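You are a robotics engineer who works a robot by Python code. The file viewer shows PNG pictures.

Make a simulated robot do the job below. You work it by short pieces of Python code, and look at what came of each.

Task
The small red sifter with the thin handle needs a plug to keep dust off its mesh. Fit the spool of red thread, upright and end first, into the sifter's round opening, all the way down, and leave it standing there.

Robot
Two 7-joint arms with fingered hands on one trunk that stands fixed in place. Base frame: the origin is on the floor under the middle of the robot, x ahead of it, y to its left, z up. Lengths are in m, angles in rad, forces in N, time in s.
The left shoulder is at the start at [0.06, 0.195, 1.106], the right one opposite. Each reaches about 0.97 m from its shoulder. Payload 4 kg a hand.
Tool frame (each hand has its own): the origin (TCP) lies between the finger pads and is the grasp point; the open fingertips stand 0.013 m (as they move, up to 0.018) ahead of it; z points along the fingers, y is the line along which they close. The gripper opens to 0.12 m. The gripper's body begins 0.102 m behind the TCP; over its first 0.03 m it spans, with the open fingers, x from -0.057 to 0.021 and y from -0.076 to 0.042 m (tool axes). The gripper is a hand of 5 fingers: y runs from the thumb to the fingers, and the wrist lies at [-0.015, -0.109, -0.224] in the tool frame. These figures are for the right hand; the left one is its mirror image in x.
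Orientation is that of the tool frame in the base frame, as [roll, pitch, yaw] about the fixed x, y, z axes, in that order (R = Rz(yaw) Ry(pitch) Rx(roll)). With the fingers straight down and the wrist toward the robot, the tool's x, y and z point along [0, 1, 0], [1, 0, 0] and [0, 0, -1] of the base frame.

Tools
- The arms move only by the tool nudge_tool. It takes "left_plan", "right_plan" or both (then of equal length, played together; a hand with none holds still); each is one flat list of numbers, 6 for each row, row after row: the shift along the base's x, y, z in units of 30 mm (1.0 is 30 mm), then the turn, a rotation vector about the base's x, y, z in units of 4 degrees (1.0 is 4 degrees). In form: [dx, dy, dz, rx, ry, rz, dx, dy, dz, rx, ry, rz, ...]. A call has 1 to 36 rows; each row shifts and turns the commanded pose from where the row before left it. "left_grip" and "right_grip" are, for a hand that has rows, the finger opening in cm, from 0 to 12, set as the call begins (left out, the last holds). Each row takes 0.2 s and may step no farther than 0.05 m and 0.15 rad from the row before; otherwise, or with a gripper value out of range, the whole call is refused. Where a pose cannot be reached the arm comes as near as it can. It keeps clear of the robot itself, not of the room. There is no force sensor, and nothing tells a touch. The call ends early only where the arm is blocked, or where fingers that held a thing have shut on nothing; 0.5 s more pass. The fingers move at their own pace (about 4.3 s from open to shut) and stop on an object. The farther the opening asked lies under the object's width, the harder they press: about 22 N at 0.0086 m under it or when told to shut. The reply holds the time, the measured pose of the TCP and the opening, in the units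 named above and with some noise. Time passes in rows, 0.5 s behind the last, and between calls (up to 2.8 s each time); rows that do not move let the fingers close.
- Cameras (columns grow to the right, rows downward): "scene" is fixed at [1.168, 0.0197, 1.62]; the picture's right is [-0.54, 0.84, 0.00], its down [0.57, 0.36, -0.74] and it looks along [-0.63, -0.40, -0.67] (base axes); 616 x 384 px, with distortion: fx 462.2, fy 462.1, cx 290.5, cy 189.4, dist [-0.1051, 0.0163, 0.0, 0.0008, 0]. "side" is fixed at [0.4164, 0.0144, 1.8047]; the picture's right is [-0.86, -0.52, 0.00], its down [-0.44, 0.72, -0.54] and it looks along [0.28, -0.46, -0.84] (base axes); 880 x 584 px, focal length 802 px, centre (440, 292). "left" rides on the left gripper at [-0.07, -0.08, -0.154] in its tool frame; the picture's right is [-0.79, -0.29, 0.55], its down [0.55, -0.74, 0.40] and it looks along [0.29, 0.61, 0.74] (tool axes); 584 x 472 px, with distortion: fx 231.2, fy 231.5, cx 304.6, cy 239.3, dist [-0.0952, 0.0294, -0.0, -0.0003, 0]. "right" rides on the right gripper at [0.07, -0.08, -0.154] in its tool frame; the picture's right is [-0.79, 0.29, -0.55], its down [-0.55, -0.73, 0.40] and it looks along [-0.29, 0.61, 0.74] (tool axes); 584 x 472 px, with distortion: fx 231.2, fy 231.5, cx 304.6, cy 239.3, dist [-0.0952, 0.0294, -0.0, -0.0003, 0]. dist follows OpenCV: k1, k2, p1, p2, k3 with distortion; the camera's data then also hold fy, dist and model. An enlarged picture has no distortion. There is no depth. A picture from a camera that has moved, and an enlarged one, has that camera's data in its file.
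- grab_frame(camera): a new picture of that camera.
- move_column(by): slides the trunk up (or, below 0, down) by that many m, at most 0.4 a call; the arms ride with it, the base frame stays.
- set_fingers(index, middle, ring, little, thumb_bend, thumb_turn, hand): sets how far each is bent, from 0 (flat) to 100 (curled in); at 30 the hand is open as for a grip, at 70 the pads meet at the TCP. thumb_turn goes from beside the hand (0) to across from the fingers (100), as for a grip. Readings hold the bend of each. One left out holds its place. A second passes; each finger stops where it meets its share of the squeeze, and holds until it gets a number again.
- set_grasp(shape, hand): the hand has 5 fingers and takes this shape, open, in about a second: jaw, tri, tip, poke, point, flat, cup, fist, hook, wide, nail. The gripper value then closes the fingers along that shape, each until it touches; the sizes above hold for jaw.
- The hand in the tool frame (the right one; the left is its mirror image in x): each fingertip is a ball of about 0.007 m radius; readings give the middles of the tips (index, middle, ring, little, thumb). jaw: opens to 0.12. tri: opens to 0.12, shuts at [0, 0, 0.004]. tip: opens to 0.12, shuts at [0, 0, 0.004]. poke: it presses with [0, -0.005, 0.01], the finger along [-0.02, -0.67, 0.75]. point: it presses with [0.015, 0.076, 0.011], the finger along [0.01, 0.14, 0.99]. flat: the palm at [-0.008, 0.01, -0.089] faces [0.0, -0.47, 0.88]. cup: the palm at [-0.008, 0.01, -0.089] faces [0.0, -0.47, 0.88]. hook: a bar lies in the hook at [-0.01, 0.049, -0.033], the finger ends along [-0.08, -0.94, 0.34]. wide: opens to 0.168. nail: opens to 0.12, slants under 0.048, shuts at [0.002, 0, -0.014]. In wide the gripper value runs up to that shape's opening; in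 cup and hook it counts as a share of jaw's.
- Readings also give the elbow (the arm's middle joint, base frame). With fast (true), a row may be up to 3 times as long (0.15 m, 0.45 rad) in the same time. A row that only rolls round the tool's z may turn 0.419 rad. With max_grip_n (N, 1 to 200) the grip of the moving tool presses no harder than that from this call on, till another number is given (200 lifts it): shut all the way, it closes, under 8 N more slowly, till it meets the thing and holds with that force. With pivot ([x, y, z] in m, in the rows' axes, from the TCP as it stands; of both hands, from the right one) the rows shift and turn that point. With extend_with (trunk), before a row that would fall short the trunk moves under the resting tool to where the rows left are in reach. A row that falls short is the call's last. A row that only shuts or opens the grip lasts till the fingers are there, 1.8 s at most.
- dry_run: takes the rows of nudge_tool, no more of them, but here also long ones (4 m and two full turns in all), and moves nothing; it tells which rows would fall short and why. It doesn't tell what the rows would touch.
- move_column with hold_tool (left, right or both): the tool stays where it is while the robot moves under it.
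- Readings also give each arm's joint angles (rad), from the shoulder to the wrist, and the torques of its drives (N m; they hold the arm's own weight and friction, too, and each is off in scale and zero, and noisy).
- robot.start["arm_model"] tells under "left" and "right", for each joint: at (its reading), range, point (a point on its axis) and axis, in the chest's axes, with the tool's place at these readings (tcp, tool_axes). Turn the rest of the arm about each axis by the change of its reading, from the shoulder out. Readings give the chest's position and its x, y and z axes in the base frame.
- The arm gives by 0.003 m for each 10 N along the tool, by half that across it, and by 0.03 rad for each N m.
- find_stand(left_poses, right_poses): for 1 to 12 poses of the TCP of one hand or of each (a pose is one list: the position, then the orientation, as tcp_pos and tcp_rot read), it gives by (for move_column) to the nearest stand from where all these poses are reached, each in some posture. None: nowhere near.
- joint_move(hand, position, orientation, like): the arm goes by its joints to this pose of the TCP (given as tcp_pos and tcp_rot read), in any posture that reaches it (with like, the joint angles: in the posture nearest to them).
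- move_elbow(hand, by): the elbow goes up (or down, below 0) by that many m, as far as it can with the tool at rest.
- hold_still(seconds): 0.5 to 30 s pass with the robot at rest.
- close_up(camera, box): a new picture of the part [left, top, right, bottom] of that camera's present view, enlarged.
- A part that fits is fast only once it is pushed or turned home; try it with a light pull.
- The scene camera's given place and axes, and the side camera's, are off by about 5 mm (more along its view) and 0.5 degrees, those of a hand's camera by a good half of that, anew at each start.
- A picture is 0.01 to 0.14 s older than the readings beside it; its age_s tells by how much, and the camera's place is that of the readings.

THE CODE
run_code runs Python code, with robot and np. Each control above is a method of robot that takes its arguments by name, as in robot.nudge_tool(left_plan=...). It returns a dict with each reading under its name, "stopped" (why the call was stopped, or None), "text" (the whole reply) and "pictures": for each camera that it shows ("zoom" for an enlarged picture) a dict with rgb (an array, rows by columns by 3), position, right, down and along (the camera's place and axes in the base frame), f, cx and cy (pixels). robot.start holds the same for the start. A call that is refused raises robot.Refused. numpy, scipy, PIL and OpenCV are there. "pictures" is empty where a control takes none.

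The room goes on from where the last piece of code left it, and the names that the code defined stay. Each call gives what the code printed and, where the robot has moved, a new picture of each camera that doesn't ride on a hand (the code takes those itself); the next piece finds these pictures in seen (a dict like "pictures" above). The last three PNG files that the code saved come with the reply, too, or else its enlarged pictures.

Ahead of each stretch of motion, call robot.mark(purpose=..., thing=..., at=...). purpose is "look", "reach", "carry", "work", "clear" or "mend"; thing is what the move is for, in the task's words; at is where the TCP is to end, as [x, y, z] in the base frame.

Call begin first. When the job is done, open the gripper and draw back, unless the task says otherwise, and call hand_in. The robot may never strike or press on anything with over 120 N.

Request:
begin()

```text
The code runs in /workdir/runs/start0.
clock: 0.0
left_tcp_pos: [0.5637, -0.0078, 1.1932]
left_tcp_rot: [3.141, -0.001, 1.571]
left_finger_gap: 0.1198
left_shape: jaw
left_bend: [30.0, 30.0, 30.0, 30.0, 30.0, 97.0]
left_fingertips: [[-0.0057, 0.0672, 0.0055], [0.011, 0.0669, 0.0053], [0.0282, 0.0682, 0.0006], [0.0431, 0.0694, -0.0179], [-0.0001, -0.0675, 0.0025]]
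left_joint angles: [-0.141, 0.316, 0.663, 1.833, -1.058, 1.037, 1.204]
left_joint torques: [-5.79, -15.19, 6.36, -11.3, -1.48, -0.3, 0.03]
left_elbow: [0.1929, 0.2701, 1.4276]
right_tcp_pos: [0.3884, -0.402, 1.1928]
right_tcp_rot: [-3.14, 0.001, 1.57]
right_finger_gap: 0.1195
right_shape: jaw
right_bend: [30.0, 30.0, 30.0, 30.0, 30.0, 97.0]
right_fingertips: [[0.0061, 0.0665, 0.0051], [-0.0107, 0.0665, 0.0054], [-0.028, 0.0678, 0.0003], [-0.0427, 0.0679, -0.018], [0.0007, -0.0673, 0.0024]]
right_joint angles: [0.384, -0.45, 0.145, 2.056, -0.091, 0.824, -0.312]
right_joint torques: [-1.26, -4.89, 3.14, -9.67, -0.74, -0.95, 0.06]
right_elbow: [-0.0495, -0.2611, 1.4372]
trunk travel left (down, up): [-0.528, 0.062]
chest position: [0.0014, -0.0008, 1.1062]
chest axes: [[1.0, 0.0, -0.001], [0.0, 1.0, 0.0006], [0.001, -0.0006, 1.0]]
at 0 s; pictures: scene, side
```

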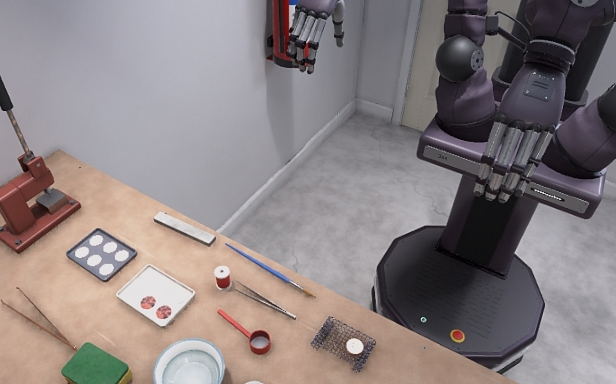

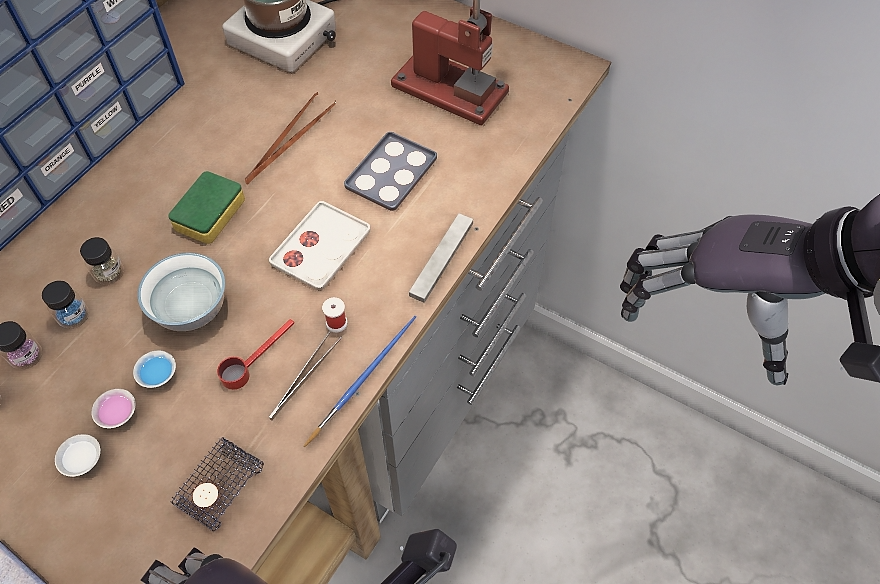

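```python
from PIL import Image
import cv2, json
print(robot.start.keys())
print(robot.start['arm_model'])
for k,v in robot.start['pictures'].items():
    print(k,{a:b for a,b in v.items() if a!='rgb'})
z1=robot.close_up(camera='side',box=[205,285,365,405])
z2=robot.close_up(camera='scene',box=[195,255,295,365])
for z in (z1,z2):
    print({a:(b if a!='rgb' else b.shape) for a,b in z['pictures']['zoom'].items()})
```

```text
dict_keys(['stopped', 'text', 'clock', 'left_tcp_pos', 'left_tcp_rot', 'left_finger_gap', 'left_shape', 'left_bend', 'left_fingertips', 'left_joint angles', 'left_joint torques', 'left_elbow', 'right_tcp_pos', 'right_tcp_rot', 'right_finger_gap', 'right_shape', 'right_bend', 'right_fingertips', 'right_joint angles', 'right_joint torques', 'right_elbow', 'trunk travel left (down, up)', 'chest position', 'chest axes', 'pictures', 'arm_model'])
{'left': {'at': [-0.14137, 0.31556, 0.66253, 1.83242, -1.05749, 1.0362, 1.20375], 'range': [[-2.25147, 2.25147], [-1.46608, 2.05949], [-2.56563, 2.56563], [0.03491, 2.56563], [-2.86234, 2.86234], [-2.00713, 2.00713], [-3.00197, 3.00197]], 'point': [[0.0591, 0.1382, -0.1559], [0.0589, 0.1953, 0.0002], [0.0913, 0.2255, 0.0962], [0.1916, 0.2675, 0.3208], [0.2718, 0.1796, 0.3292], [0.4533, 0.0097, 0.3129], [0.4955, 0.0097, 0.2571]], 'axis': [[-0.0009, 0.3435, 0.9392], [0.1412, 0.9298, -0.3399], [-0.3064, -0.2855, -0.9081], [0.6904, 0.5901, -0.4185], [-0.5539, 0.8033, 0.2191], [0.7445, 0.3599, 0.5623], [-0.603, 0.001, 0.7978]], 'slides': [False, False, False, False, False, False, False], 'tcp': [0.5623, -0.0056, 0.0894], 'tool_axes': [[-0.0003, 1.0, -0.0015], [1.0, 0.0003, 0.0015], [0.0015, -0.0015, -1.0]]}, 'right': {'at': [0.38432, -0.45082, 0.14451, 2.05565, -0.09093, 0.82362, -0.31172], 'range': [[-2.25147, 2.25147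], [-1.46608, 2.05949], [-2.56563, 2.56563], [0.03491, 2.56563], [-2.86234, 2.86234], [-2.00713, 2.00713], [-3.00197, 3.00197]], 'point': [[0.0591, -0.1371, -0.1557], [0.0589, -0.1939, 0.0005], [0.0162, -0.2103, 0.0957], [-0.0506, -0.2611, 0.3307], [0.0608, -0.2976, 0.3529], [0.2775, -0.4135, 0.3117], [0.3196, -0.4135, 0.2558]], 'axis': [[0.0009, 0.3423, -0.9396], [0.3746, 0.8711, 0.3177], [-0.4048, -0.1546, 0.9012], [0.2506, 0.9291, 0.272], [0.9667, -0.2251, -0.1215], [0.2448, 0.9519, 0.1842], [0.6025, -0.0006, -0.7981]], 'slides': [False, False, False, False, False, False, False], 'tcp': [0.3863, -0.3987, 0.0881], 'tool_axes': [[0.0001, 1.0, -0.0006], [1.0, -0.0001, 0.0009], [0.0009, -0.0006, -1.0]]}}
scene {'position': array([1.168 , 0.0197, 1.62  ]), 'right': array([-0.536 ,  0.8442,  0.    ]), 'down': array([ 0.5656,  0.3591, -0.7423]), 'along': array([-0.6267, -0.3979, -0.67  ]), 'f': 462.2, 'cx': 290.5, 'cy': 189.4, 'fy': 462.1, 'dist': array([-0.1051,  0.0163,  0.    ,  0.0008,  0.    ]), 'model': 'radial', 'age_s': 0.085}
right {'position': array([ 0.3087, -0.3303,  1.3452]), 'right': array([ 0.2923, -0.7852,  0.5459]), 'down': array([-0.7351, -0.5496, -0.3969]), 'along': array([ 0.6117, -0.2852, -0.7379]), 'f': 231.2, 'cx': 304.6, 'cy': 239.3, 'fy': 231.5, 'dist': array([-0.0952,  0.0294, -0.    , -0.0003,  0.    ]), 'model': 'radial', 'age_s': 0.047}
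left {'position': array([ 0.4859, -0.0771,  1.3494]), 'right': array([-0.291 , -0.7852, -0.5466]), 'down': array([-0.7354,  0.549 , -0.3971]), 'along': array([ 0.6119,  0.2864, -0.7372]), 'f': 231.2, 'cx': 304.6, 'cy': 239.3, 'fy': 231.5, 'dist': array([-0.0952,  0.0294, -0.    , -0.0003,  0.    ]), 'model': 'radial', 'age_s': 0.052}
side {'position': array([0.4164, 0.0144, 1.8047]), 'right': array([-0.8563, -0.5165,  0.    ]), 'down': array([-0.4352,  0.7215, -0.5385]), 'along': array([ 0.2782, -0.4611, -0.8426]), 'f': 802.3, 'cx': 440.0, 'cy': 292.0, 'age_s': 0.101}
{'position': array([0.4164, 0.0144, 1.8047]), 'right': array([-0.8563, -0.5165,  0.    ]), 'down': array([-0.4352,  0.7215, -0.5385]), 'along': array([ 0.2782, -0.4611, -0.8426]), 'f': 3904.3, 'cx': 1194.3, 'cy': 34.1, 'age_s': 0.101, 'rgb': (584, 880, 3)}
{'position': array([1.168 , 0.0197, 1.62  ]), 'right': array([-0.536 ,  0.8442,  0.    ]), 'down': array([ 0.5656,  0.3591, -0.7423]), 'along': array([-0.6267, -0.3979, -0.67  ]), 'f': 1567.4, 'cx': 465.7, 'cy': -223.0, 'age_s': 0.085, 'rgb': (385, 616, 3)}
at 0 s; pictures: 002_zoom.png, 003_zoom.png
```

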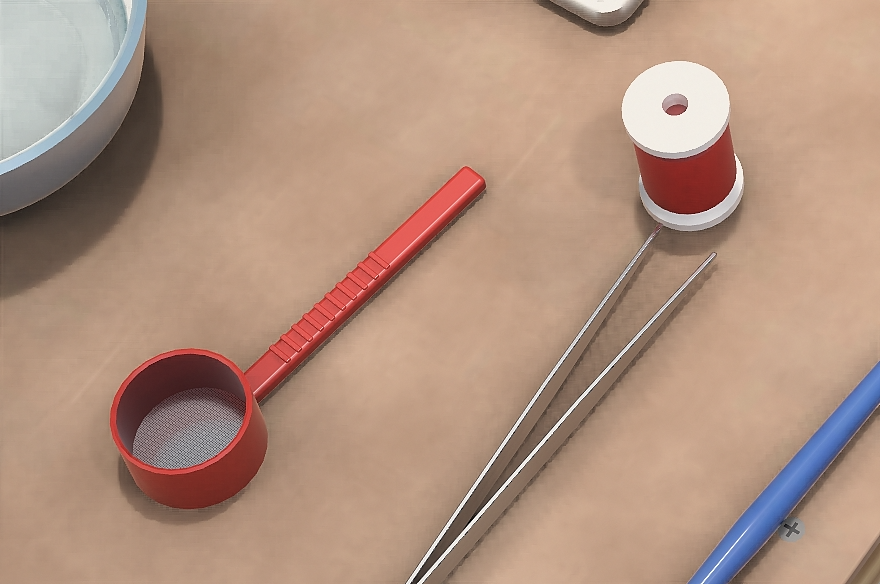

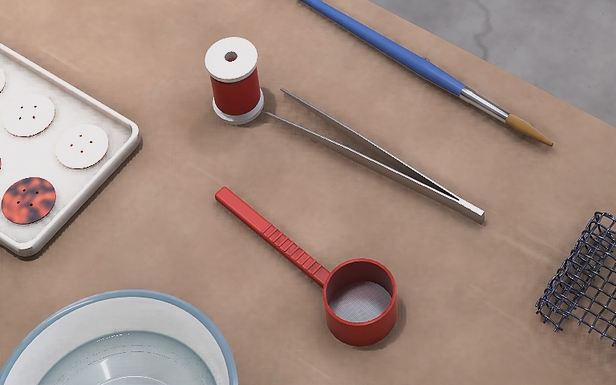

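```python
def ray(cam,u,v):
    x=(u-cam['cx'])/cam['f']; y=(v-cam['cy'])/cam.get('fy',cam['f'])
    if 'dist' in cam:
        K=np.array([[cam['f'],0,cam['cx']],[0,cam['fy'],cam['cy']],[0,0,1.]])
        x,y=cv2.undistortPointsIter(np.array([[[u,v]]],float),K,np.array(cam['dist']),None,None,(3,100,1e-9))[0,0]
    d=np.array(cam['right'])*x+np.array(cam['down'])*y+np.array(cam['along'])
    return np.array(cam['position']),d/np.linalg.norm(d)
def proj(cam,P):
    P=np.atleast_2d(P)-np.array(cam['position'])
    z=P@cam['along']; x=P@cam['right']/z; y=P@cam['down']/z
    if 'dist' in cam:
        k1,k2,p1,p2,k3=cam['dist']; r2=x*x+y*y; s=1+k1*r2+k2*r2*r2+k3*r2**3
        x,y=x*s+2*p1*x*y+p2*(r2+2*x*x), y*s+p1*(r2+2*y*y)+2*p2*x*y
    return np.stack([cam['cx']+cam['f']*x,cam['cy']+cam.get('fy',cam['f'])*y],1)
def tri(*rays):
    A=np.zeros((3,3));b=np.zeros(3)
    for o,d in rays:
        M=np.eye(3)-np.outer(d,d);A+=M;b+=M@o
    p=np.linalg.solve(A,b)
    return p,[np.linalg.norm(np.cross(p-o,d)) for o,d in rays]
def onz(cam,u,v,z):
    o,d=ray(cam,u,v); return o+d*(z-o[2])/d[2]
A=z1['pictures']['zoom'];B=z2['pictures']['zoom']
np.set_printoptions(precision=4,suppress=True)
for n,a,b in [('spool top',(675.5,104),(231,56.5)),('sifter rim',(182,411),(360,291.5)),('handle end',(476,174),(221,191)),('tweez',(714,255),(282,90))]:
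    print(n,tri(ray(A,*a),ray(B,*b)))
S1=robot.close_up(camera='side',box=[300,290,370,340])['pictures']['zoom']
S2=robot.close_up(camera='side',box=[200,348,270,398])['pictures']['zoom']
C1=robot.close_up(camera='scene',box=[195,258,251,298])['pictures']['zoom']
C2=robot.close_up(camera='scene',box=[232,322,288,362])['pictures']['zoom']
for c in (S1,S2,C1,C2): print(c['f'],c['cx'],c['cy'],c['rgb'].shape)
Image.fromarray(S1['rgb']).save('s1.png');Image.fromarray(S2['rgb']).save('s2.png')
Image.fromarray(np.hstack([C1['rgb'],C2['rgb']])).save('c12.png')
```

```text
spool top (array([ 0.7989, -0.3626,  0.9556]), [np.float64(0.0010385724283313556), np.float64(0.0010385724283315605)])
sifter rim (array([ 0.8631, -0.2354,  0.9321]), [np.float64(0.001336808378695143), np.float64(0.0013368083786952359)])
handle end (array([ 0.8486, -0.3345,  0.9174]), [np.float64(0.0012742906906318577), np.float64(0.0012742906906318232)])
tweez (array([ 0.7807, -0.3467,  0.9176]), [np.float64(0.0012882476218090838), np.float64(0.0012882476218093952)])
9370.4 1666.4 23.4 (584, 880, 3)
9370.4 2834.4 -654.1 (584, 880, 3)
4345.4 948.1 -647.2 (385, 616, 3)
4259.8 593.9 -1233.5 (385, 616, 3)
at 0 s; pictures: s1.png, s2.png, c12.png
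```

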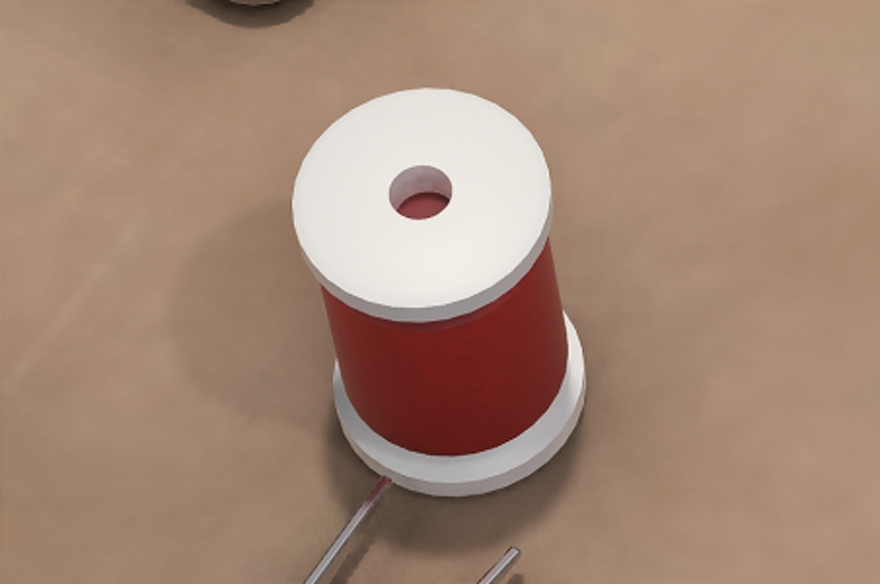

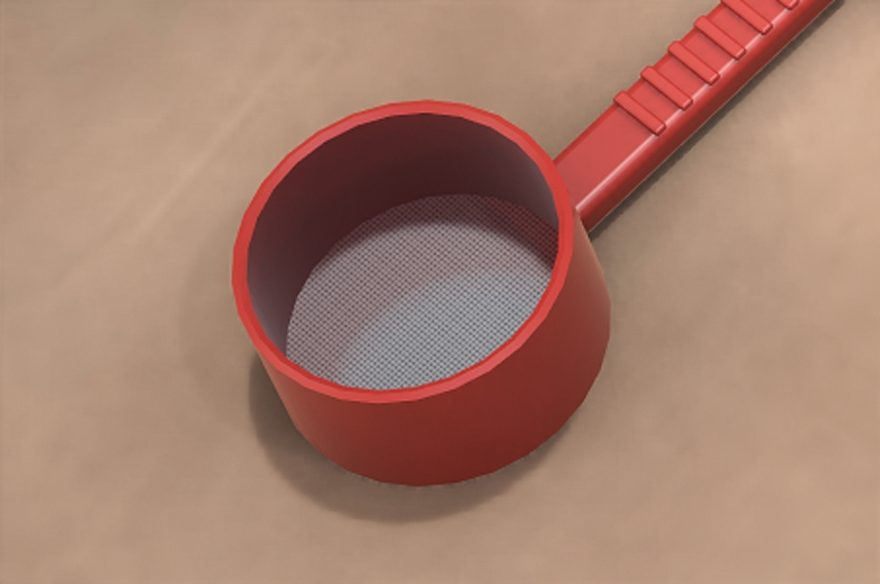

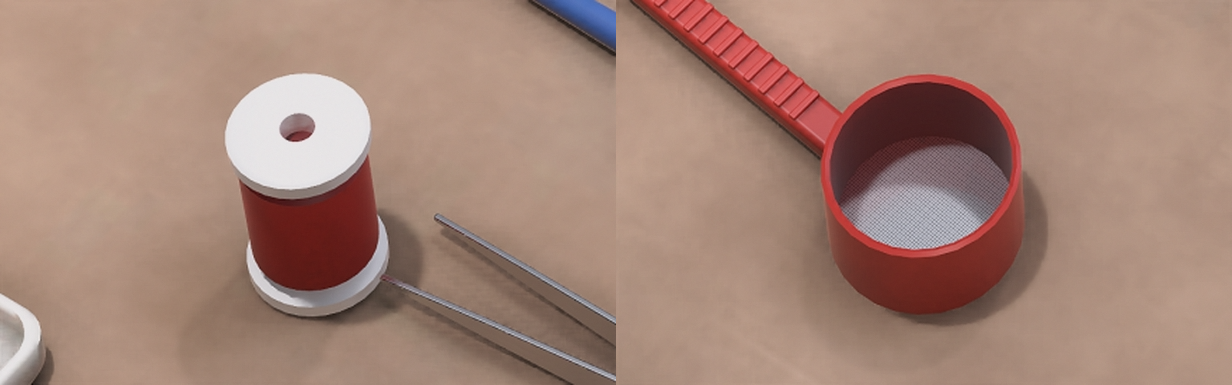

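```python
from scipy.optimize import least_squares
from scipy.ndimage import map_coordinates, gaussian_filter
def circ(c,r,n=120,a0=0,a1=2*np.pi):
    t=np.linspace(a0,a1,n,endpoint=False)
    return np.stack([c[0]+r*np.cos(t),c[1]+r*np.sin(t),np.full(n,c[2])],1)
def fitc(cam,pts,z):
    P=np.array([onz(cam,u,v,z)[:2] for u,v in pts])
    s=least_squares(lambda p:np.linalg.norm(P-p[:2],axis=1)-p[2],[*P.mean(0),0.015])
    return s.x,np.abs(s.fun).max()
sp_top=[(292.5,204),(430,87.5),(551,190),(412,307),(330,124),(515,116),(510,268),(324,274)]
print('spool top side',fitc(S1,sp_top,0.9556))
print('spool top scene',fitc(C1,[(225,135),(300,72.5),(371,125),(295,189),(246,92),(350,87)],0.9556))
sf_in=[(247,270),(425,113),(558,228),(380,390),(310,152),(505,340),(520,148),(285,355)]
sf_out=[(232,272),(425,100),(573,228),(380,403)]
print('sift in side',fitc(S2,sf_in,0.9321),fitc(S2,sf_out,0.9321))
print('sift in scene',fitc(C2,[(830-616,165),(921-616,82),(1012-616,165),(921-616,249)],0.9321),fitc(C2,[(821-616,165),(921-616,74),(1021-616,165),(921-616,258)],0.9321))
for z in (0.908,0.911,0.914,0.917):
    print(z,'spool bottom',fitc(S1,[(333,392),(370,469),(455,496),(540,463),(585,385)],z)[0],'sift bottom',fitc(S2,[(300,432),(350,472),(425,486),(520,458),(585,398),(610,320)],z)[0])
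R0=robot.grab_frame(camera='right')['pictures']['right']
L0=robot.grab_frame(camera='left')['pictures']['left']
Image.fromarray(np.hstack([L0['rgb'],R0['rgb']])).save('h.png')
print(proj(R0,[[0.7989,-0.3626,0.9556],[0.8631,-0.2354,0.9321]]),proj(L0,[[0.7989,-0.3626,0.9556],[0.8631,-0.2354,0.9321]]))
```

```text
spool top side (array([ 0.7989, -0.3633,  0.0137]), np.float64(0.00018346709844032152))
spool top scene (array([ 0.7995, -0.3611,  0.0139]), np.float64(0.0002738113893850803))
sift in side (array([ 0.8636, -0.2367,  0.016 ]), np.float64(0.00011372166314407156)) (array([ 0.8636, -0.2367,  0.0176]), np.float64(2.4696752000417932e-05))
sift in scene (array([ 0.8632, -0.2343,  0.0161]), np.float64(4.44398906325541e-05)) (array([ 0.8632, -0.2343,  0.0177]), np.float64(7.126576271039228e-05))
0.908 spool bottom [ 0.8024 -0.3663  0.0139] sift bottom [ 0.8659 -0.2379  0.0177]
0.911 spool bottom [ 0.8012 -0.3651  0.0139] sift bottom [ 0.8644 -0.2371  0.0176]
0.914 spool bottom [ 0.7999 -0.3638  0.0138] sift bottom [ 0.8628 -0.2362  0.0176]
0.917 spool bottom [ 0.7986 -0.3625  0.0138] sift bottom [ 0.8613 -0.2354  0.0175]
[[287.6903 167.0595]
 [254.1211 131.0048]] [[491.8687 115.1501]
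 [414.4665 149.2352]]
at 0 s; pictures: h.png
```

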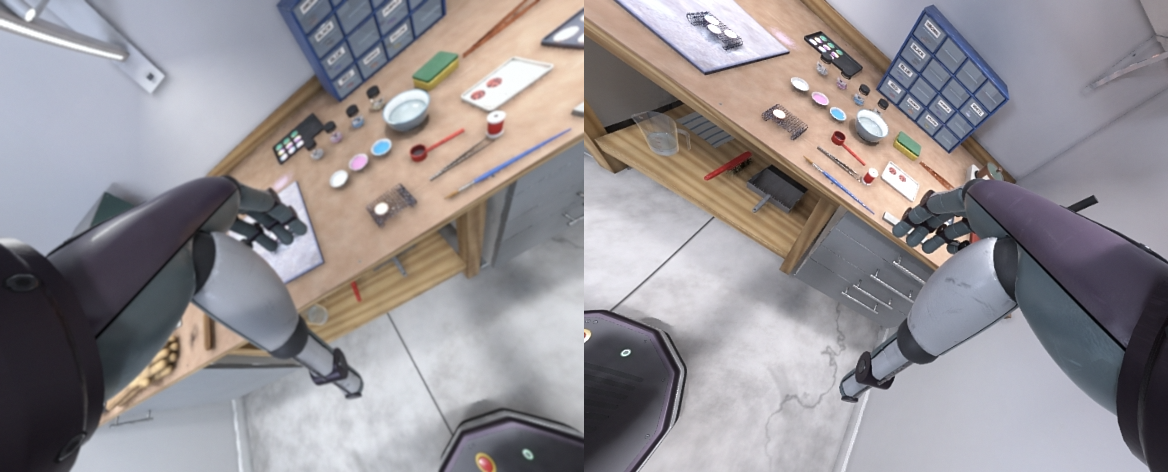

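```python
RZ=robot.close_up(camera='right',box=[220,112,320,192])['pictures']['zoom']
LZ=robot.close_up(camera='left',box=[400,90,520,186])['pictures']['zoom']
Image.fromarray(RZ['rgb']).resize((1168,944),Image.BICUBIC).save('rz.png')
Image.fromarray(LZ['rgb']).resize((1168,944),Image.BICUBIC).save('lz.png')
for c in (RZ,LZ): print(2*proj(c,[[0.7989,-0.3626,0.9556],[0.8631,-0.2354,0.9321]]),c['rgb'].shape,c['f'],c['position'],c['along'])
```

```text
[[796.3277 664.9658]
 [408.0413 239.1736]] (475, 584, 3) 1295.6 [ 0.3087 -0.3303  1.3452] [ 0.6117 -0.2852 -0.7379]
[[890.9944 258.3652]
 [140.0165 602.4997]] (475, 584, 3) 991.6 [ 0.4859 -0.0771  1.3494] [ 0.6119  0.2864 -0.7372]
at 0 s; pictures: rz.png, lz.png
```

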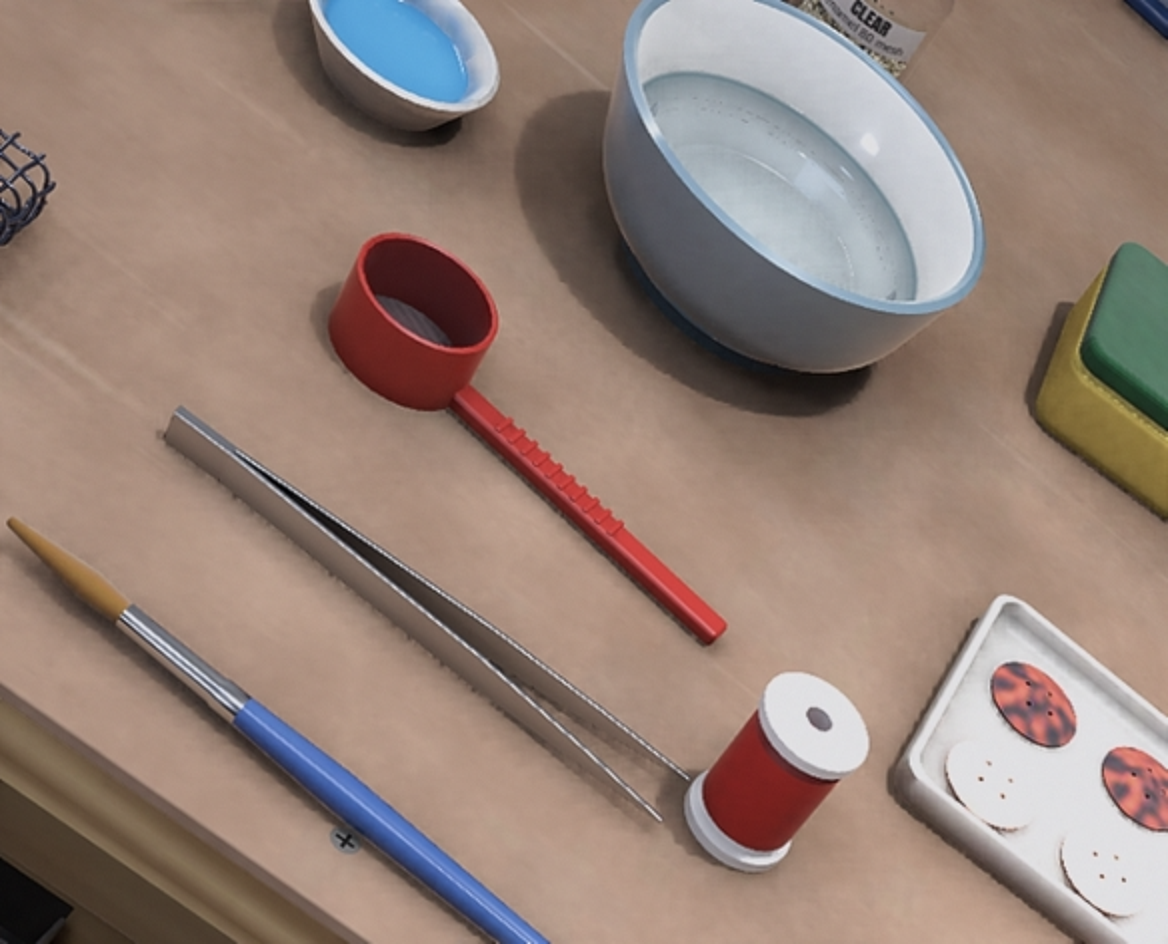

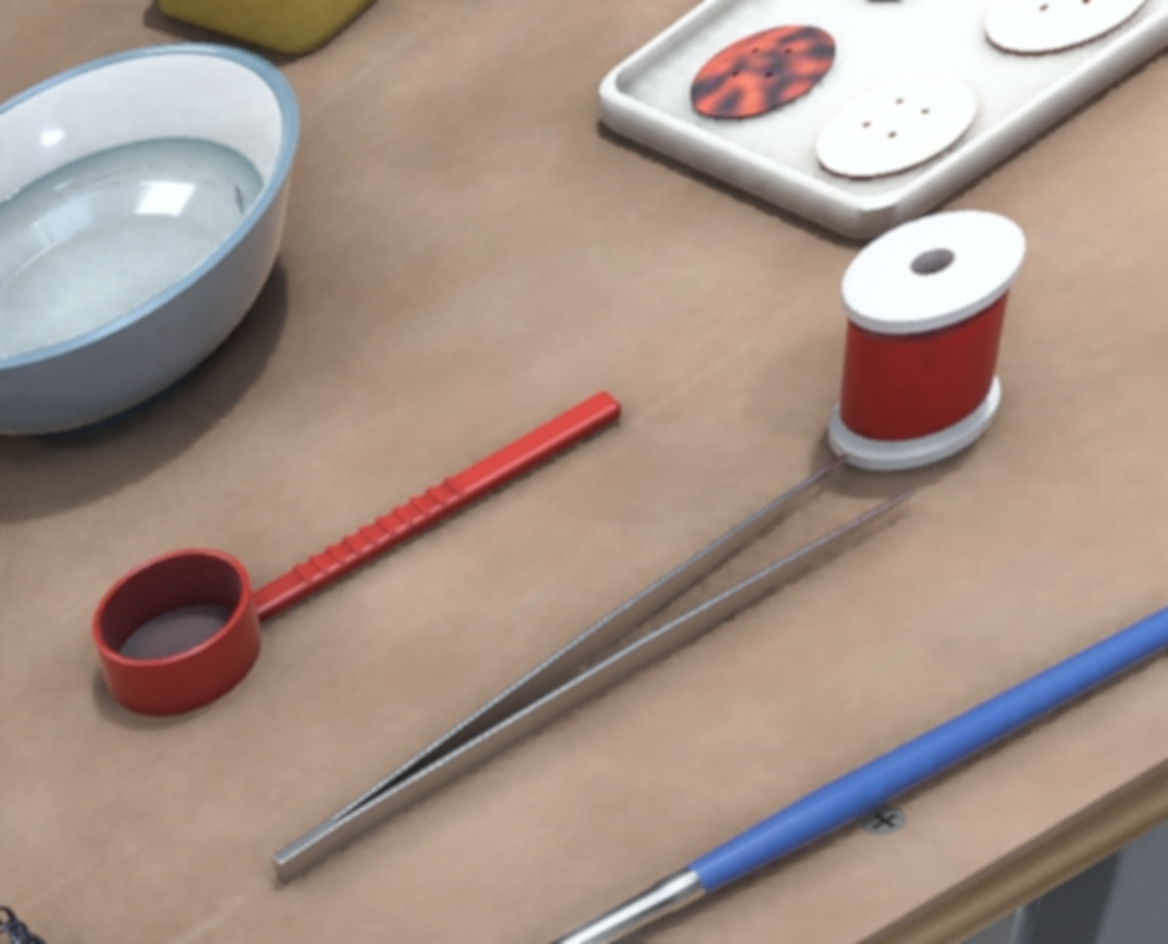

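```python
from scipy.spatial.transform import Rotation as Rot
def h(u,v): return ((u+.5)/2-.5,(v+.5)*475/944-.5)
obs=[ # (point, camname, cam, uv)
('sp','side',S1,(420.5,192.5)),('sp','scene',C1,(297,127.5)),('sp','right',RZ,h(819,718)),('sp','left',LZ,h(932,262)),
('sf','side',S2,(402.5,251.5)),('sf','scene',C2,(305,165.7)),('sf','right',RZ,h(427,293)),('sf','left',LZ,h(173,607)),
('he','side',A,(476,174)),('he','scene',B,(221,191)),('he','right',RZ,h(719,630)),('he','left',LZ,h(612,398)),
('screw','side',A,(792,529)),('screw','right',RZ,h(346,840)),('screw','left',LZ,h(884,820)),
('tw','side',A,(714,255)),('tw','scene',B,(282,90)),('tw','right',RZ,h(662,820)),('tw','left',LZ,h(913,491)),
]
def pert(cam,p,hand):
    M=np.array([cam['right'],cam['down'],cam['along']]).T
    c=dict(cam); c['position']=np.array(cam['position'])+M@p[:3]
    M2=M@Rot.from_rotvec(p[3:]).as_matrix()
    c['right'],c['down'],c['along']=M2.T
    return c
names=['side','scene','right','left']
sig={'side':[.004,.004,.007,.006,.006,.006],'scene':[.004,.004,.007,.006,.006,.006],'right':[.002,.002,.003,.0035,.0035,.0035],'left':[.002,.002,.003,.0035,.0035,.0035]}
def bundle(obs,known={}):
    pn=sorted({o[0] for o in obs})
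    x0=[np.zeros(24)]
    for n in pn:
        x0.append(known[n][0] if n in known else tri(*[ray(o[2],*o[3]) for o in obs if o[0]==n])[0])
    def res(x):
        r=[x[6*i:6*i+6]/sig[n] for i,n in enumerate(names)]
        for n,cn,cam,uv in obs:
            i=names.index(cn);j=pn.index(n);P=x[24+3*j:27+3*j]
            c=pert(cam,x[6*i:6*i+6],0)
            s=max(0.7,0.0003*cam['f']/np.linalg.norm(P-c['position']))
            r.append((proj(c,P)[0]-uv)/s)
        for n,(P,s) in known.items():
            j=pn.index(n); r.append((x[24+3*j:27+3*j]-P)/s)
        return np.concatenate(r)
    s=least_squares(res,np.concatenate(x0))
    cov=np.linalg.inv(s.jac.T@s.jac); sd=np.sqrt(np.diag(cov))
    E={n:s.x[6*i:6*i+6] for i,n in enumerate(names)}
    Pt={n:s.x[24+3*j:27+3*j] for j,n in enumerate(pn)}
    for n in names: print(n,E[n])
    for j,n in enumerate(pn): print(n,Pt[n],sd[24+3*j:27+3*j])
    print('cost',s.cost,'max',np.abs(s.fun[24:]).max())
    return E,Pt
E,Pt=bundle(obs)
print(tri(ray(RZ,*h(819,718)),ray(LZ,*h(932,262))),tri(ray(RZ,*h(427,293)),ray(LZ,*h(173,607))))
def Rm(rpy): return Rot.from_euler('xyz',rpy).as_matrix()
def tips(r,hand='right'): return np.array(r[hand+'_tcp_pos'])+np.array(r[hand+'_fingertips'])@Rm(r[hand+'_tcp_rot']).T
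r1=robot.close_up(camera='side',box=[600,230,820,400]);H1=r1['pictures']['zoom']
r2=robot.close_up(camera='scene',box=[270,10,370,80]);H2=r2['pictures']['zoom']
r3=robot.close_up(camera='scene',box=[450,130,570,210]);H3=r3['pictures']['zoom']
print(r1['text'])
def draw(cam,P,rad=0.007,col=(0,255,0),im=None):
    im=cam['rgb'].copy() if im is None else im
    for p in np.atleast_2d(P):
        u=proj(cam,p)[0]; rr=rad*cam['f']/((p-cam['position'])@cam['along'])
        cv2.circle(im,(int(round(u[0]*16)),int(round(u[1]*16))),int(rr*16),col,1,cv2.LINE_AA,4)
    return im
for nm,H,cn,hd in (('a',H1,'side','right'),('b',H2,'scene','right'),('c',H3,'scene','left')):
    im=draw(H,tips(robot.start,hd),col=(255,0,0)); draw(pert(H,E[cn],0),tips(robot.start,hd),im=im)
    Image.fromarray(im).save(nm+'.png')
```

```text
side [ 0.003  -0.0003 -0.0058  0.0021  0.0046 -0.0039]
scene [-0.0012  0.0009  0.0006  0.0014 -0.0078 -0.    ]
right [-0.0009 -0.0008  0.0014  0.0005 -0.0013  0.0008]
left [ 0.0003 -0.0003 -0.0012  0.0012  0.0002  0.0021]
he [ 0.8484 -0.3444  0.9084] [0.0034 0.0022 0.0039]
screw [ 0.7186 -0.3037  0.9037] [0.0028 0.002  0.0038]
sf [ 0.8629 -0.2437  0.9229] [0.0034 0.0019 0.0038]
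sp [ 0.7982 -0.373   0.9469] [0.0032 0.0022 0.0037]
tw [ 0.7796 -0.3577  0.9082] [0.0031 0.0022 0.0039]
cost 7.041880260048009 max 1.0117519208701458
(array([ 0.8024, -0.3747,  0.943 ]), [np.float64(0.0005348486486384548), np.float64(0.0005348486486384591)]) (array([ 0.8664, -0.2439,  0.9197]), [np.float64(0.0006010968259609889), np.float64(0.0006010968259609658)])
3.44 times; it has an f, cx and cy of its own
at 0 s; pictures: a.png, b.png, c.png
```

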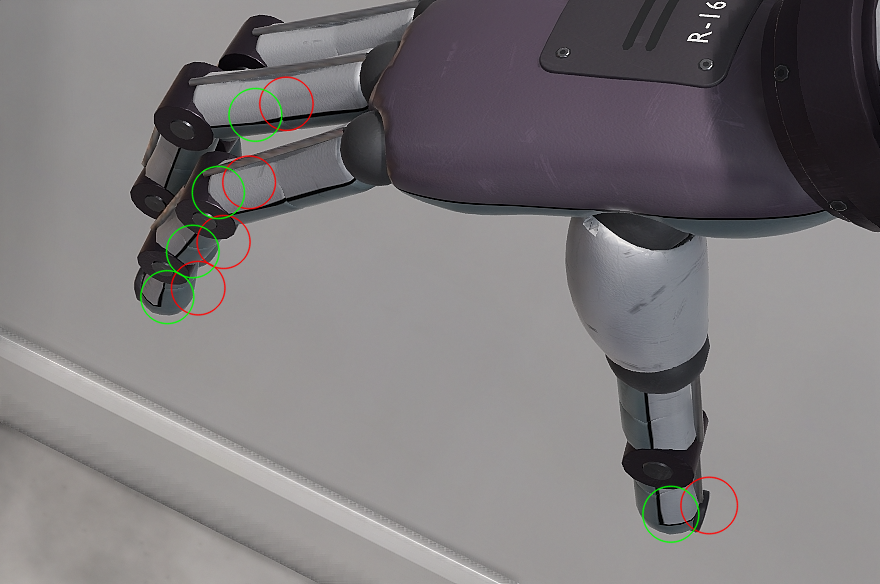

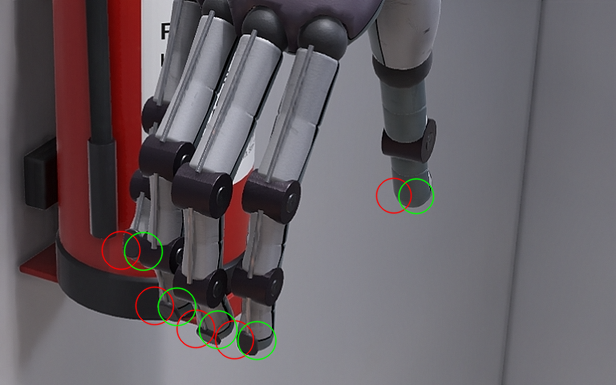

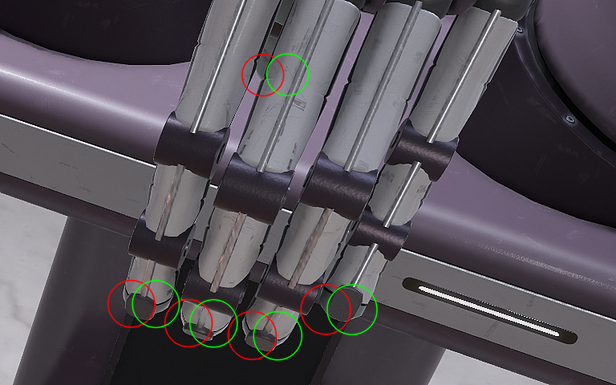

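```python
TR=tips(robot.start,'right');TL=tips(robot.start,'left')
known={'r_idx':(TR[0],.0012),'r_th':(TR[4],.0012),'l_idx':(TL[0],.0012),'l_mid':(TL[1],.0012)}
obs2=obs+[('r_idx','side',H1,(168,289)),('r_th','side',H1,(673,507)),('r_idx','scene',H2,(254,336)),('r_th','scene',H2,(413,190)),('l_idx','scene',H3,(147,296)),('l_mid','scene',H3,(205,316))]
E,Pt=bundle(obs2,known)
side=pert(robot.start['pictures']['side'],E['side'],0); scene=pert(robot.start['pictures']['scene'],E['scene'],0)
for z in (0.945,0.955): print('bowl',z,fitc(side,[(138,295),(186,253),(227,287),(180,331)],z)[0],fitc(pert(B,E['scene'],0),[(125,290),(237,380),(0,375),(200,312),(50,315)],z)[0])
for z in (0.902,0.904,0.906,0.908):
    print(z,'spool bottom',fitc(pert(S1,E['side'],0),[(333,392),(370,469),(455,496),(540,463),(585,385)],z)[0],'sift bottom',fitc(pert(S2,E['side'],0),[(300,432),(350,472),(425,486),(520,458),(585,398),(610,320)],z)[0],'mesh',fitc(pert(S2,E['side'],0),[(287,345),(320,262),(390,208),(465,194),(530,210)],z)[0])
p0=np.array(robot.start['right_tcp_pos'])
def rows(ps,yaws):
    out=[]
    for i in range(1,len(ps)):
        out+=list((np.array(ps[i])-ps[i-1])/0.03)+[0,0,(yaws[i]-yaws[i-1])/4]
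    return [float(x) for x in out]
sp=Pt['sp'];sf=Pt['sf']
for yw in (0,-15,-25):
    ps=[p0,[sp[0],sp[1],0.99],[sp[0],sp[1],0.943],[sp[0],sp[1],0.99],[sf[0],sf[1],0.985],[sf[0],sf[1],0.943],[sf[0],sf[1],1.02]]
    r=robot.dry_run(right_plan=rows(ps,[0]+[yw]*6))
    print(yw,r['text'])
```

```text
side [ 0.003   0.0017 -0.0069  0.0028  0.0037 -0.0038]
scene [-0.0012  0.001  -0.0033 -0.0013 -0.0072  0.0006]
right [-0.0016 -0.0006  0.0017 -0.0003 -0.0023  0.0006]
left [-0.0001  0.0005 -0.0001  0.0001 -0.0007  0.0026]
he [ 0.8502 -0.3438  0.905 ] [0.0015 0.0014 0.0018]
l_idx [ 0.6309 -0.0139  1.1878] [0.001  0.0008 0.001 ]
l_mid [0.6306 0.0031 1.1879] [0.0011 0.0008 0.001 ]
r_idx [ 0.4552 -0.396   1.1876] [0.0008 0.0008 0.0008]
r_th [ 0.3209 -0.4013  1.1909] [0.0009 0.0009 0.0009]
screw [ 0.7197 -0.3029  0.9004] [0.0013 0.0013 0.0018]
sf [ 0.8646 -0.2426  0.9196] [0.0016 0.0013 0.0018]
sp [ 0.7996 -0.3725  0.9438] [0.0014 0.0013 0.0016]
tw [ 0.781  -0.3572  0.9049] [0.0014 0.0013 0.0017]
cost 8.749913967331333 max 1.136437837695488
bowl 0.945 [ 0.9773 -0.2909  0.0579] [ 0.979  -0.2948  0.0552]
bowl 0.955 [ 0.9708 -0.2873  0.0572] [ 0.9818 -0.2901  0.0544]
0.902 spool bottom [ 0.8    -0.3725  0.0141] sift bottom [ 0.8637 -0.2421  0.0179] mesh [ 0.8643 -0.2426  0.0163]
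0.904 spool bottom [ 0.7991 -0.3716  0.0141] sift bottom [ 0.8627 -0.2415  0.0179] mesh [ 0.8633 -0.242   0.0163]
0.906 spool bottom [ 0.7983 -0.3708  0.014 ] sift bottom [ 0.8617 -0.241   0.0178] mesh [ 0.8623 -0.2415  0.0163]
0.908 spool bottom [ 0.7974 -0.3699  0.014 ] sift bottom [ 0.8607 -0.2404  0.0178] mesh [ 0.8613 -0.2409  0.0162]
0 every row is in reach
right fingertips at the last pose, as now bent (base frame): [[0.931, -0.234, 1.015], [0.931, -0.251, 1.015], [0.932, -0.268, 1.02], [0.933, -0.283, 1.038], [0.797, -0.24, 1.018]]
-15 every row is in reach
right fingertips at the last pose, as now bent (base frame): [[0.93, -0.252, 1.015], [0.925, -0.268, 1.015], [0.922, -0.285, 1.02], [0.919, -0.299, 1.038], [0.799, -0.223, 1.018]]
-25 every row is in reach
right fingertips at the last pose, as now bent (base frame): [[0.927, -0.263, 1.015], [0.92, -0.278, 1.015], [0.913, -0.294, 1.02], [0.908, -0.308, 1.038], [0.803, -0.212, 1.018]]
at 0 s; pictures: scene, side
```

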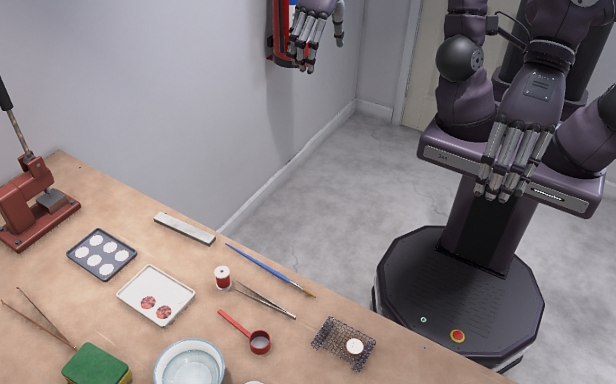

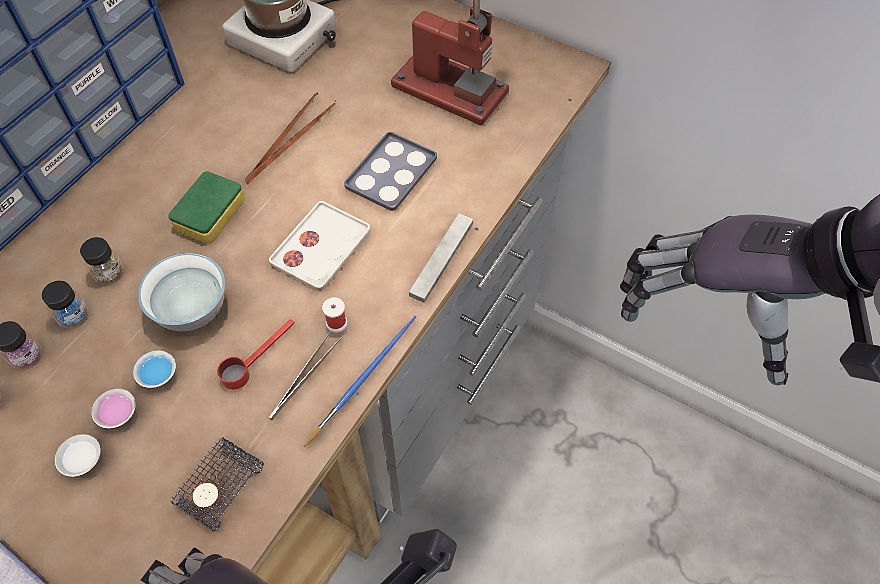

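```python
for yw in (0,-20):
  for ex in (0.01,0.02,0.04,0.06):
    ps=[p0,[sp[0],sp[1],0.99],[sf[0]+ex,sf[1],0.98],[sf[0]+ex,sf[1],0.94],[sf[0]+ex,sf[1],1.0]]
    r=robot.dry_run(right_plan=rows(ps,[0]+[yw]*4))
    print(yw,ex,r['text'].split('right fingertips')[0])
```

```text
0 0.01 every row is in reach

0 0.02 right hand would fall short: row 4 (row 4: the arm is stretched; short by 0.037 m and 0.0 rad; the last pose is in reach with the trunk moved by 0.05 m; with extend_with the robot looks for a place from which the rows are in reach)

0 0.04 right hand would fall short: row 2, 3, 4 (row 2: the arm is stretched; short by 0.037 m and 0.0 rad; no clear posture reaches the last pose from here; it does with the tool turned by [0.0, -0.524, 0.0] rad about the base axes; with extend_with the robot looks for a place from which the rows are in reach)

0 0.06 right hand would fall short: row 2, 3, 4 (row 2: the arm is stretched; short by 0.072 m and 0.0 rad; no clear posture reaches the last pose from here; it does with the tool turned by [0.0, -0.524, 0.0] rad about the base axes; with extend_with the robot looks for a place from which the rows are in reach)

-20 0.01 every row is in reach

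-20 0.02 right hand would fall short: row 4 (row 4: the arm is stretched; short by 0.02 m and 0.0 rad; the last pose is in reach with the trunk moved by 0.05 m; with extend_with the robot looks for a place from which the rows are in reach)

-20 0.04 right hand would fall short: row 2, 3, 4 (row 2: the arm is stretched; short by 0.033 m and 0.0 rad; no clear posture reaches the last pose from here; it does with the tool turned by [0.227, -0.471, 0.0] rad about the base axes; with extend_with the robot looks for a place from which the rows are in reach)

-20 0.06 right hand would fall short: row 2, 3, 4 (row 2: the arm is stretched; short by 0.064 m and 0.0 rad; no clear posture reaches the last pose from here; it does with the tool turned by [0.227, -0.471, 0.0] rad about the base axes; with extend_with the robot looks for a place from which the rows are in reach)
at 0 s; pictures: scene, side
```

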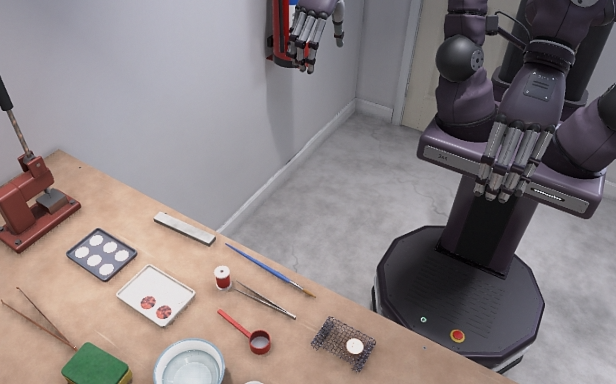

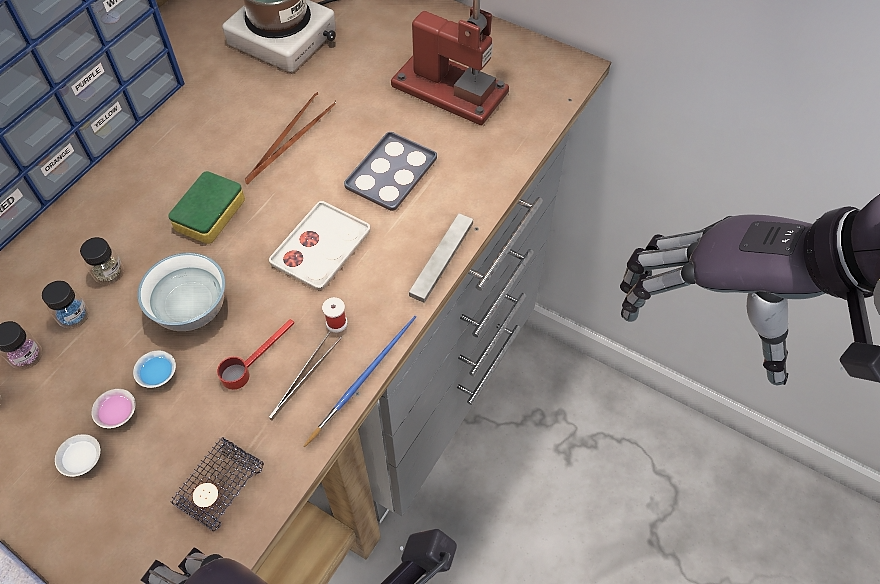

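```python
def smooth(n):
    t=np.linspace(0,1,n+1); return t*t*(3-2*t)
def bez(ctrl,n,prof=None):
    ctrl=np.array(ctrl,float); t=np.linspace(0,1,400)[:,None]
    P=[c+0*t for c in ctrl]
    while len(P)>1: P=[(1-t)*a+t*b for a,b in zip(P[:-1],P[1:])]
    P=P[0]; s=np.r_[0,np.cumsum(np.linalg.norm(np.diff(P,axis=0),axis=1))]; q=(smooth(n) if prof is None else prof)*s[-1]
    return np.stack([np.interp(q,s,P[:,k]) for k in range(3)],1)
def show(r):
    for k in ('stopped','clock','right_tcp_pos','right_tcp_rot','right_finger_gap','right_bend','right_fingertips','right_joint angles','right_joint torques','right_elbow','chest position'): print(k,r.get(k))
YAW=-15
Rt=Rm([np.pi,0,np.pi/2+np.radians(YAW)])
hover=np.array([sp[0],sp[1],0.985])+Rt@[0.0025,0,0]
path=bez([p0,[0.76,-0.375,1.11],hover],18)
print(np.linalg.norm(np.diff(path,axis=0),axis=1).max())
plan=rows(path,YAW*smooth(18))
d=robot.dry_run(right_plan=plan);print(d['text'])
if d['text'].startswith('every row'):
    robot.mark(purpose='reach',thing='spool of red thread',at=[float(hover[0]),float(hover[1]),0.942])
    r=robot.set_grasp(shape='tri',hand='right')
    r=robot.nudge_tool(right_plan=plan,right_grip=5.0); show(r); rh=r
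    cmd=hover.copy(); print(cmd, r['pictures'].keys())
    R1=robot.grab_frame(camera='right')['pictures']['right']
    Image.fromarray(R1['rgb']).resize((1168,944),Image.BICUBIC).save('r1.png')
    print(proj(pert(R1,E['right'],0),[sp,sf]))
```

```text
0.03963334019788457
every row is in reach
right fingertips at the last pose, as now bent (base frame): [[0.865, -0.379, 0.98], [0.861, -0.395, 0.98], [0.858, -0.412, 0.985], [0.855, -0.427, 1.003], [0.734, -0.35, 0.983]]
stopped None
clock 6.0
right_tcp_pos [0.7976, -0.3682, 0.9851]
right_tcp_rot [3.138, -0.002, 1.312]
right_finger_gap 0.0502
right_bend [53.0, 54.0, 95.0, 96.0, 54.0, 100.0]
right_fingertips [[0.0095, 0.0321, 0.0049], [-0.0092, 0.0319, 0.0044], [-0.0238, -0.0097, -0.0648], [-0.0371, -0.0098, -0.0729], [0.0001, -0.0331, 0.0038]]
right_joint angles [0.246, 0.791, 0.23, 1.22, -0.988, 0.606, 0.686]
right_joint torques [-7.91, -23.21, 4.06, -8.43, -1.15, -0.85, 0.1]
right_elbow [0.3275, -0.3253, 1.2937]
chest position [0.0019, -0.0014, 1.1052]
[ 0.8003 -0.3701  0.985 ] dict_keys([])
[[281.2605 302.6355]
 [157.8268 206.2918]]
at 6 s; pictures: scene, side, r1.png
```

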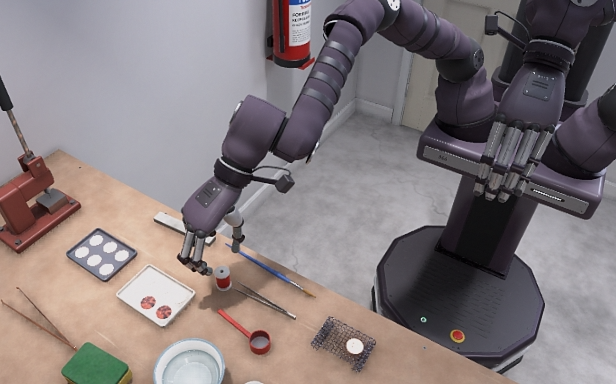

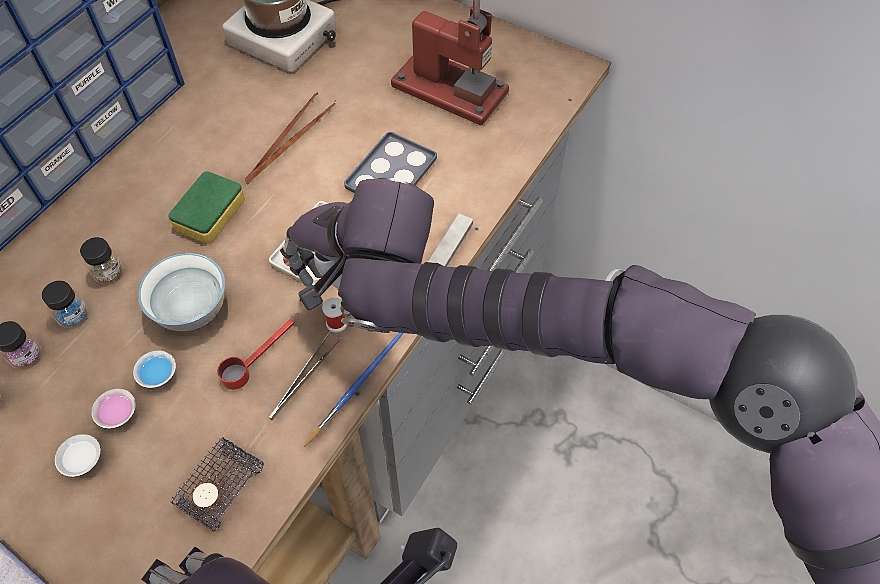

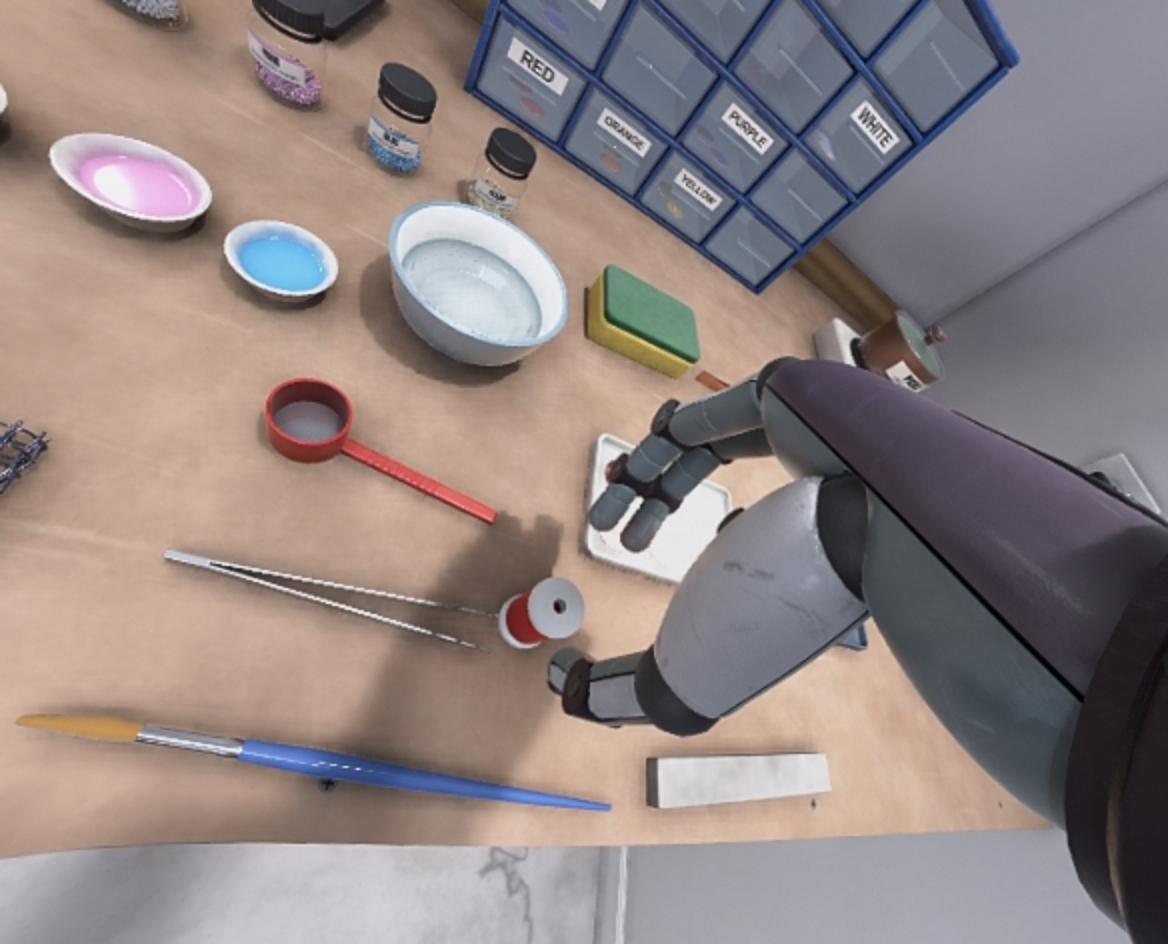

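```python
Ra=robot.close_up(camera='right',box=[225,235,365,365])['pictures']['zoom']
Rb=robot.close_up(camera='right',box=[120,180,195,240])['pictures']['zoom']
Ca=robot.close_up(camera='scene',box=[165,225,275,295])['pictures']['zoom']
TH=tips(rh)
print(Ra['position'],Rb['position'],R1['position'])
def up(im,k=2): return cv2.resize(im,None,fx=k,fy=k,interpolation=cv2.INTER_CUBIC)
def big(cam,k=2):
    c=dict(cam);c['rgb']=up(cam['rgb'],k);c['f']=cam['f']*k;c['cx']=(cam['cx']+.5)*k-.5;c['cy']=(cam['cy']+.5)*k-.5
    if 'fy' in c:c['fy']=cam['fy']*k
    return c
def dcirc(im,cam,c,r,col=(0,255,0)):
    for u in proj(cam,circ(c,r,48)): cv2.circle(im,(int(round(u[0]*16)),int(round(u[1]*16))),16,col,-1,cv2.LINE_AA,4)
Ra,Rb,Ca=big(Ra),big(Rb),big(Ca)
for nm,H,cn in (('a',Ra,'right'),('b',Rb,'right'),('c',Ca,'scene')):
    c=pert(H,E[cn],0); im=draw(c,TH[[0,1,4]]); dcirc(im,c,sp,0.014);dcirc(im,c,sf,0.0163);dcirc(im,c,[sf[0],sf[1],0.9015],0.0163,(0,255,255));dcirc(im,c,[sp[0],sp[1],0.901],0.014,(0,255,255))
    Image.fromarray(im).save(nm+'.png'); print(proj(c,[sp,sf,*TH[[0,1,4]]]))
```

```text
[ 0.739  -0.2792  1.1389] [ 0.739  -0.2792  1.1389] [ 0.739  -0.2792  1.1389]
[[ 489.3554  480.7497]
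 [-419.7027 -210.5989]
 [ 624.72    159.3306]
 [ 743.5564  237.2714]
 [ 506.321   716.25  ]]
[[2402.3103 1798.3125]
 [ 603.365   430.1951]
 [2670.1848 1162.2528]
 [2905.3516 1316.4906]
 [2435.8838 2264.3467]]
[[ 641.223   505.4208]
 [1048.7375 1251.6537]
 [ 518.7364  510.7797]
 [ 452.6458  440.2685]
 [ 806.0051  262.557 ]]
at 6 s; pictures: a.png, b.png, c.png
```

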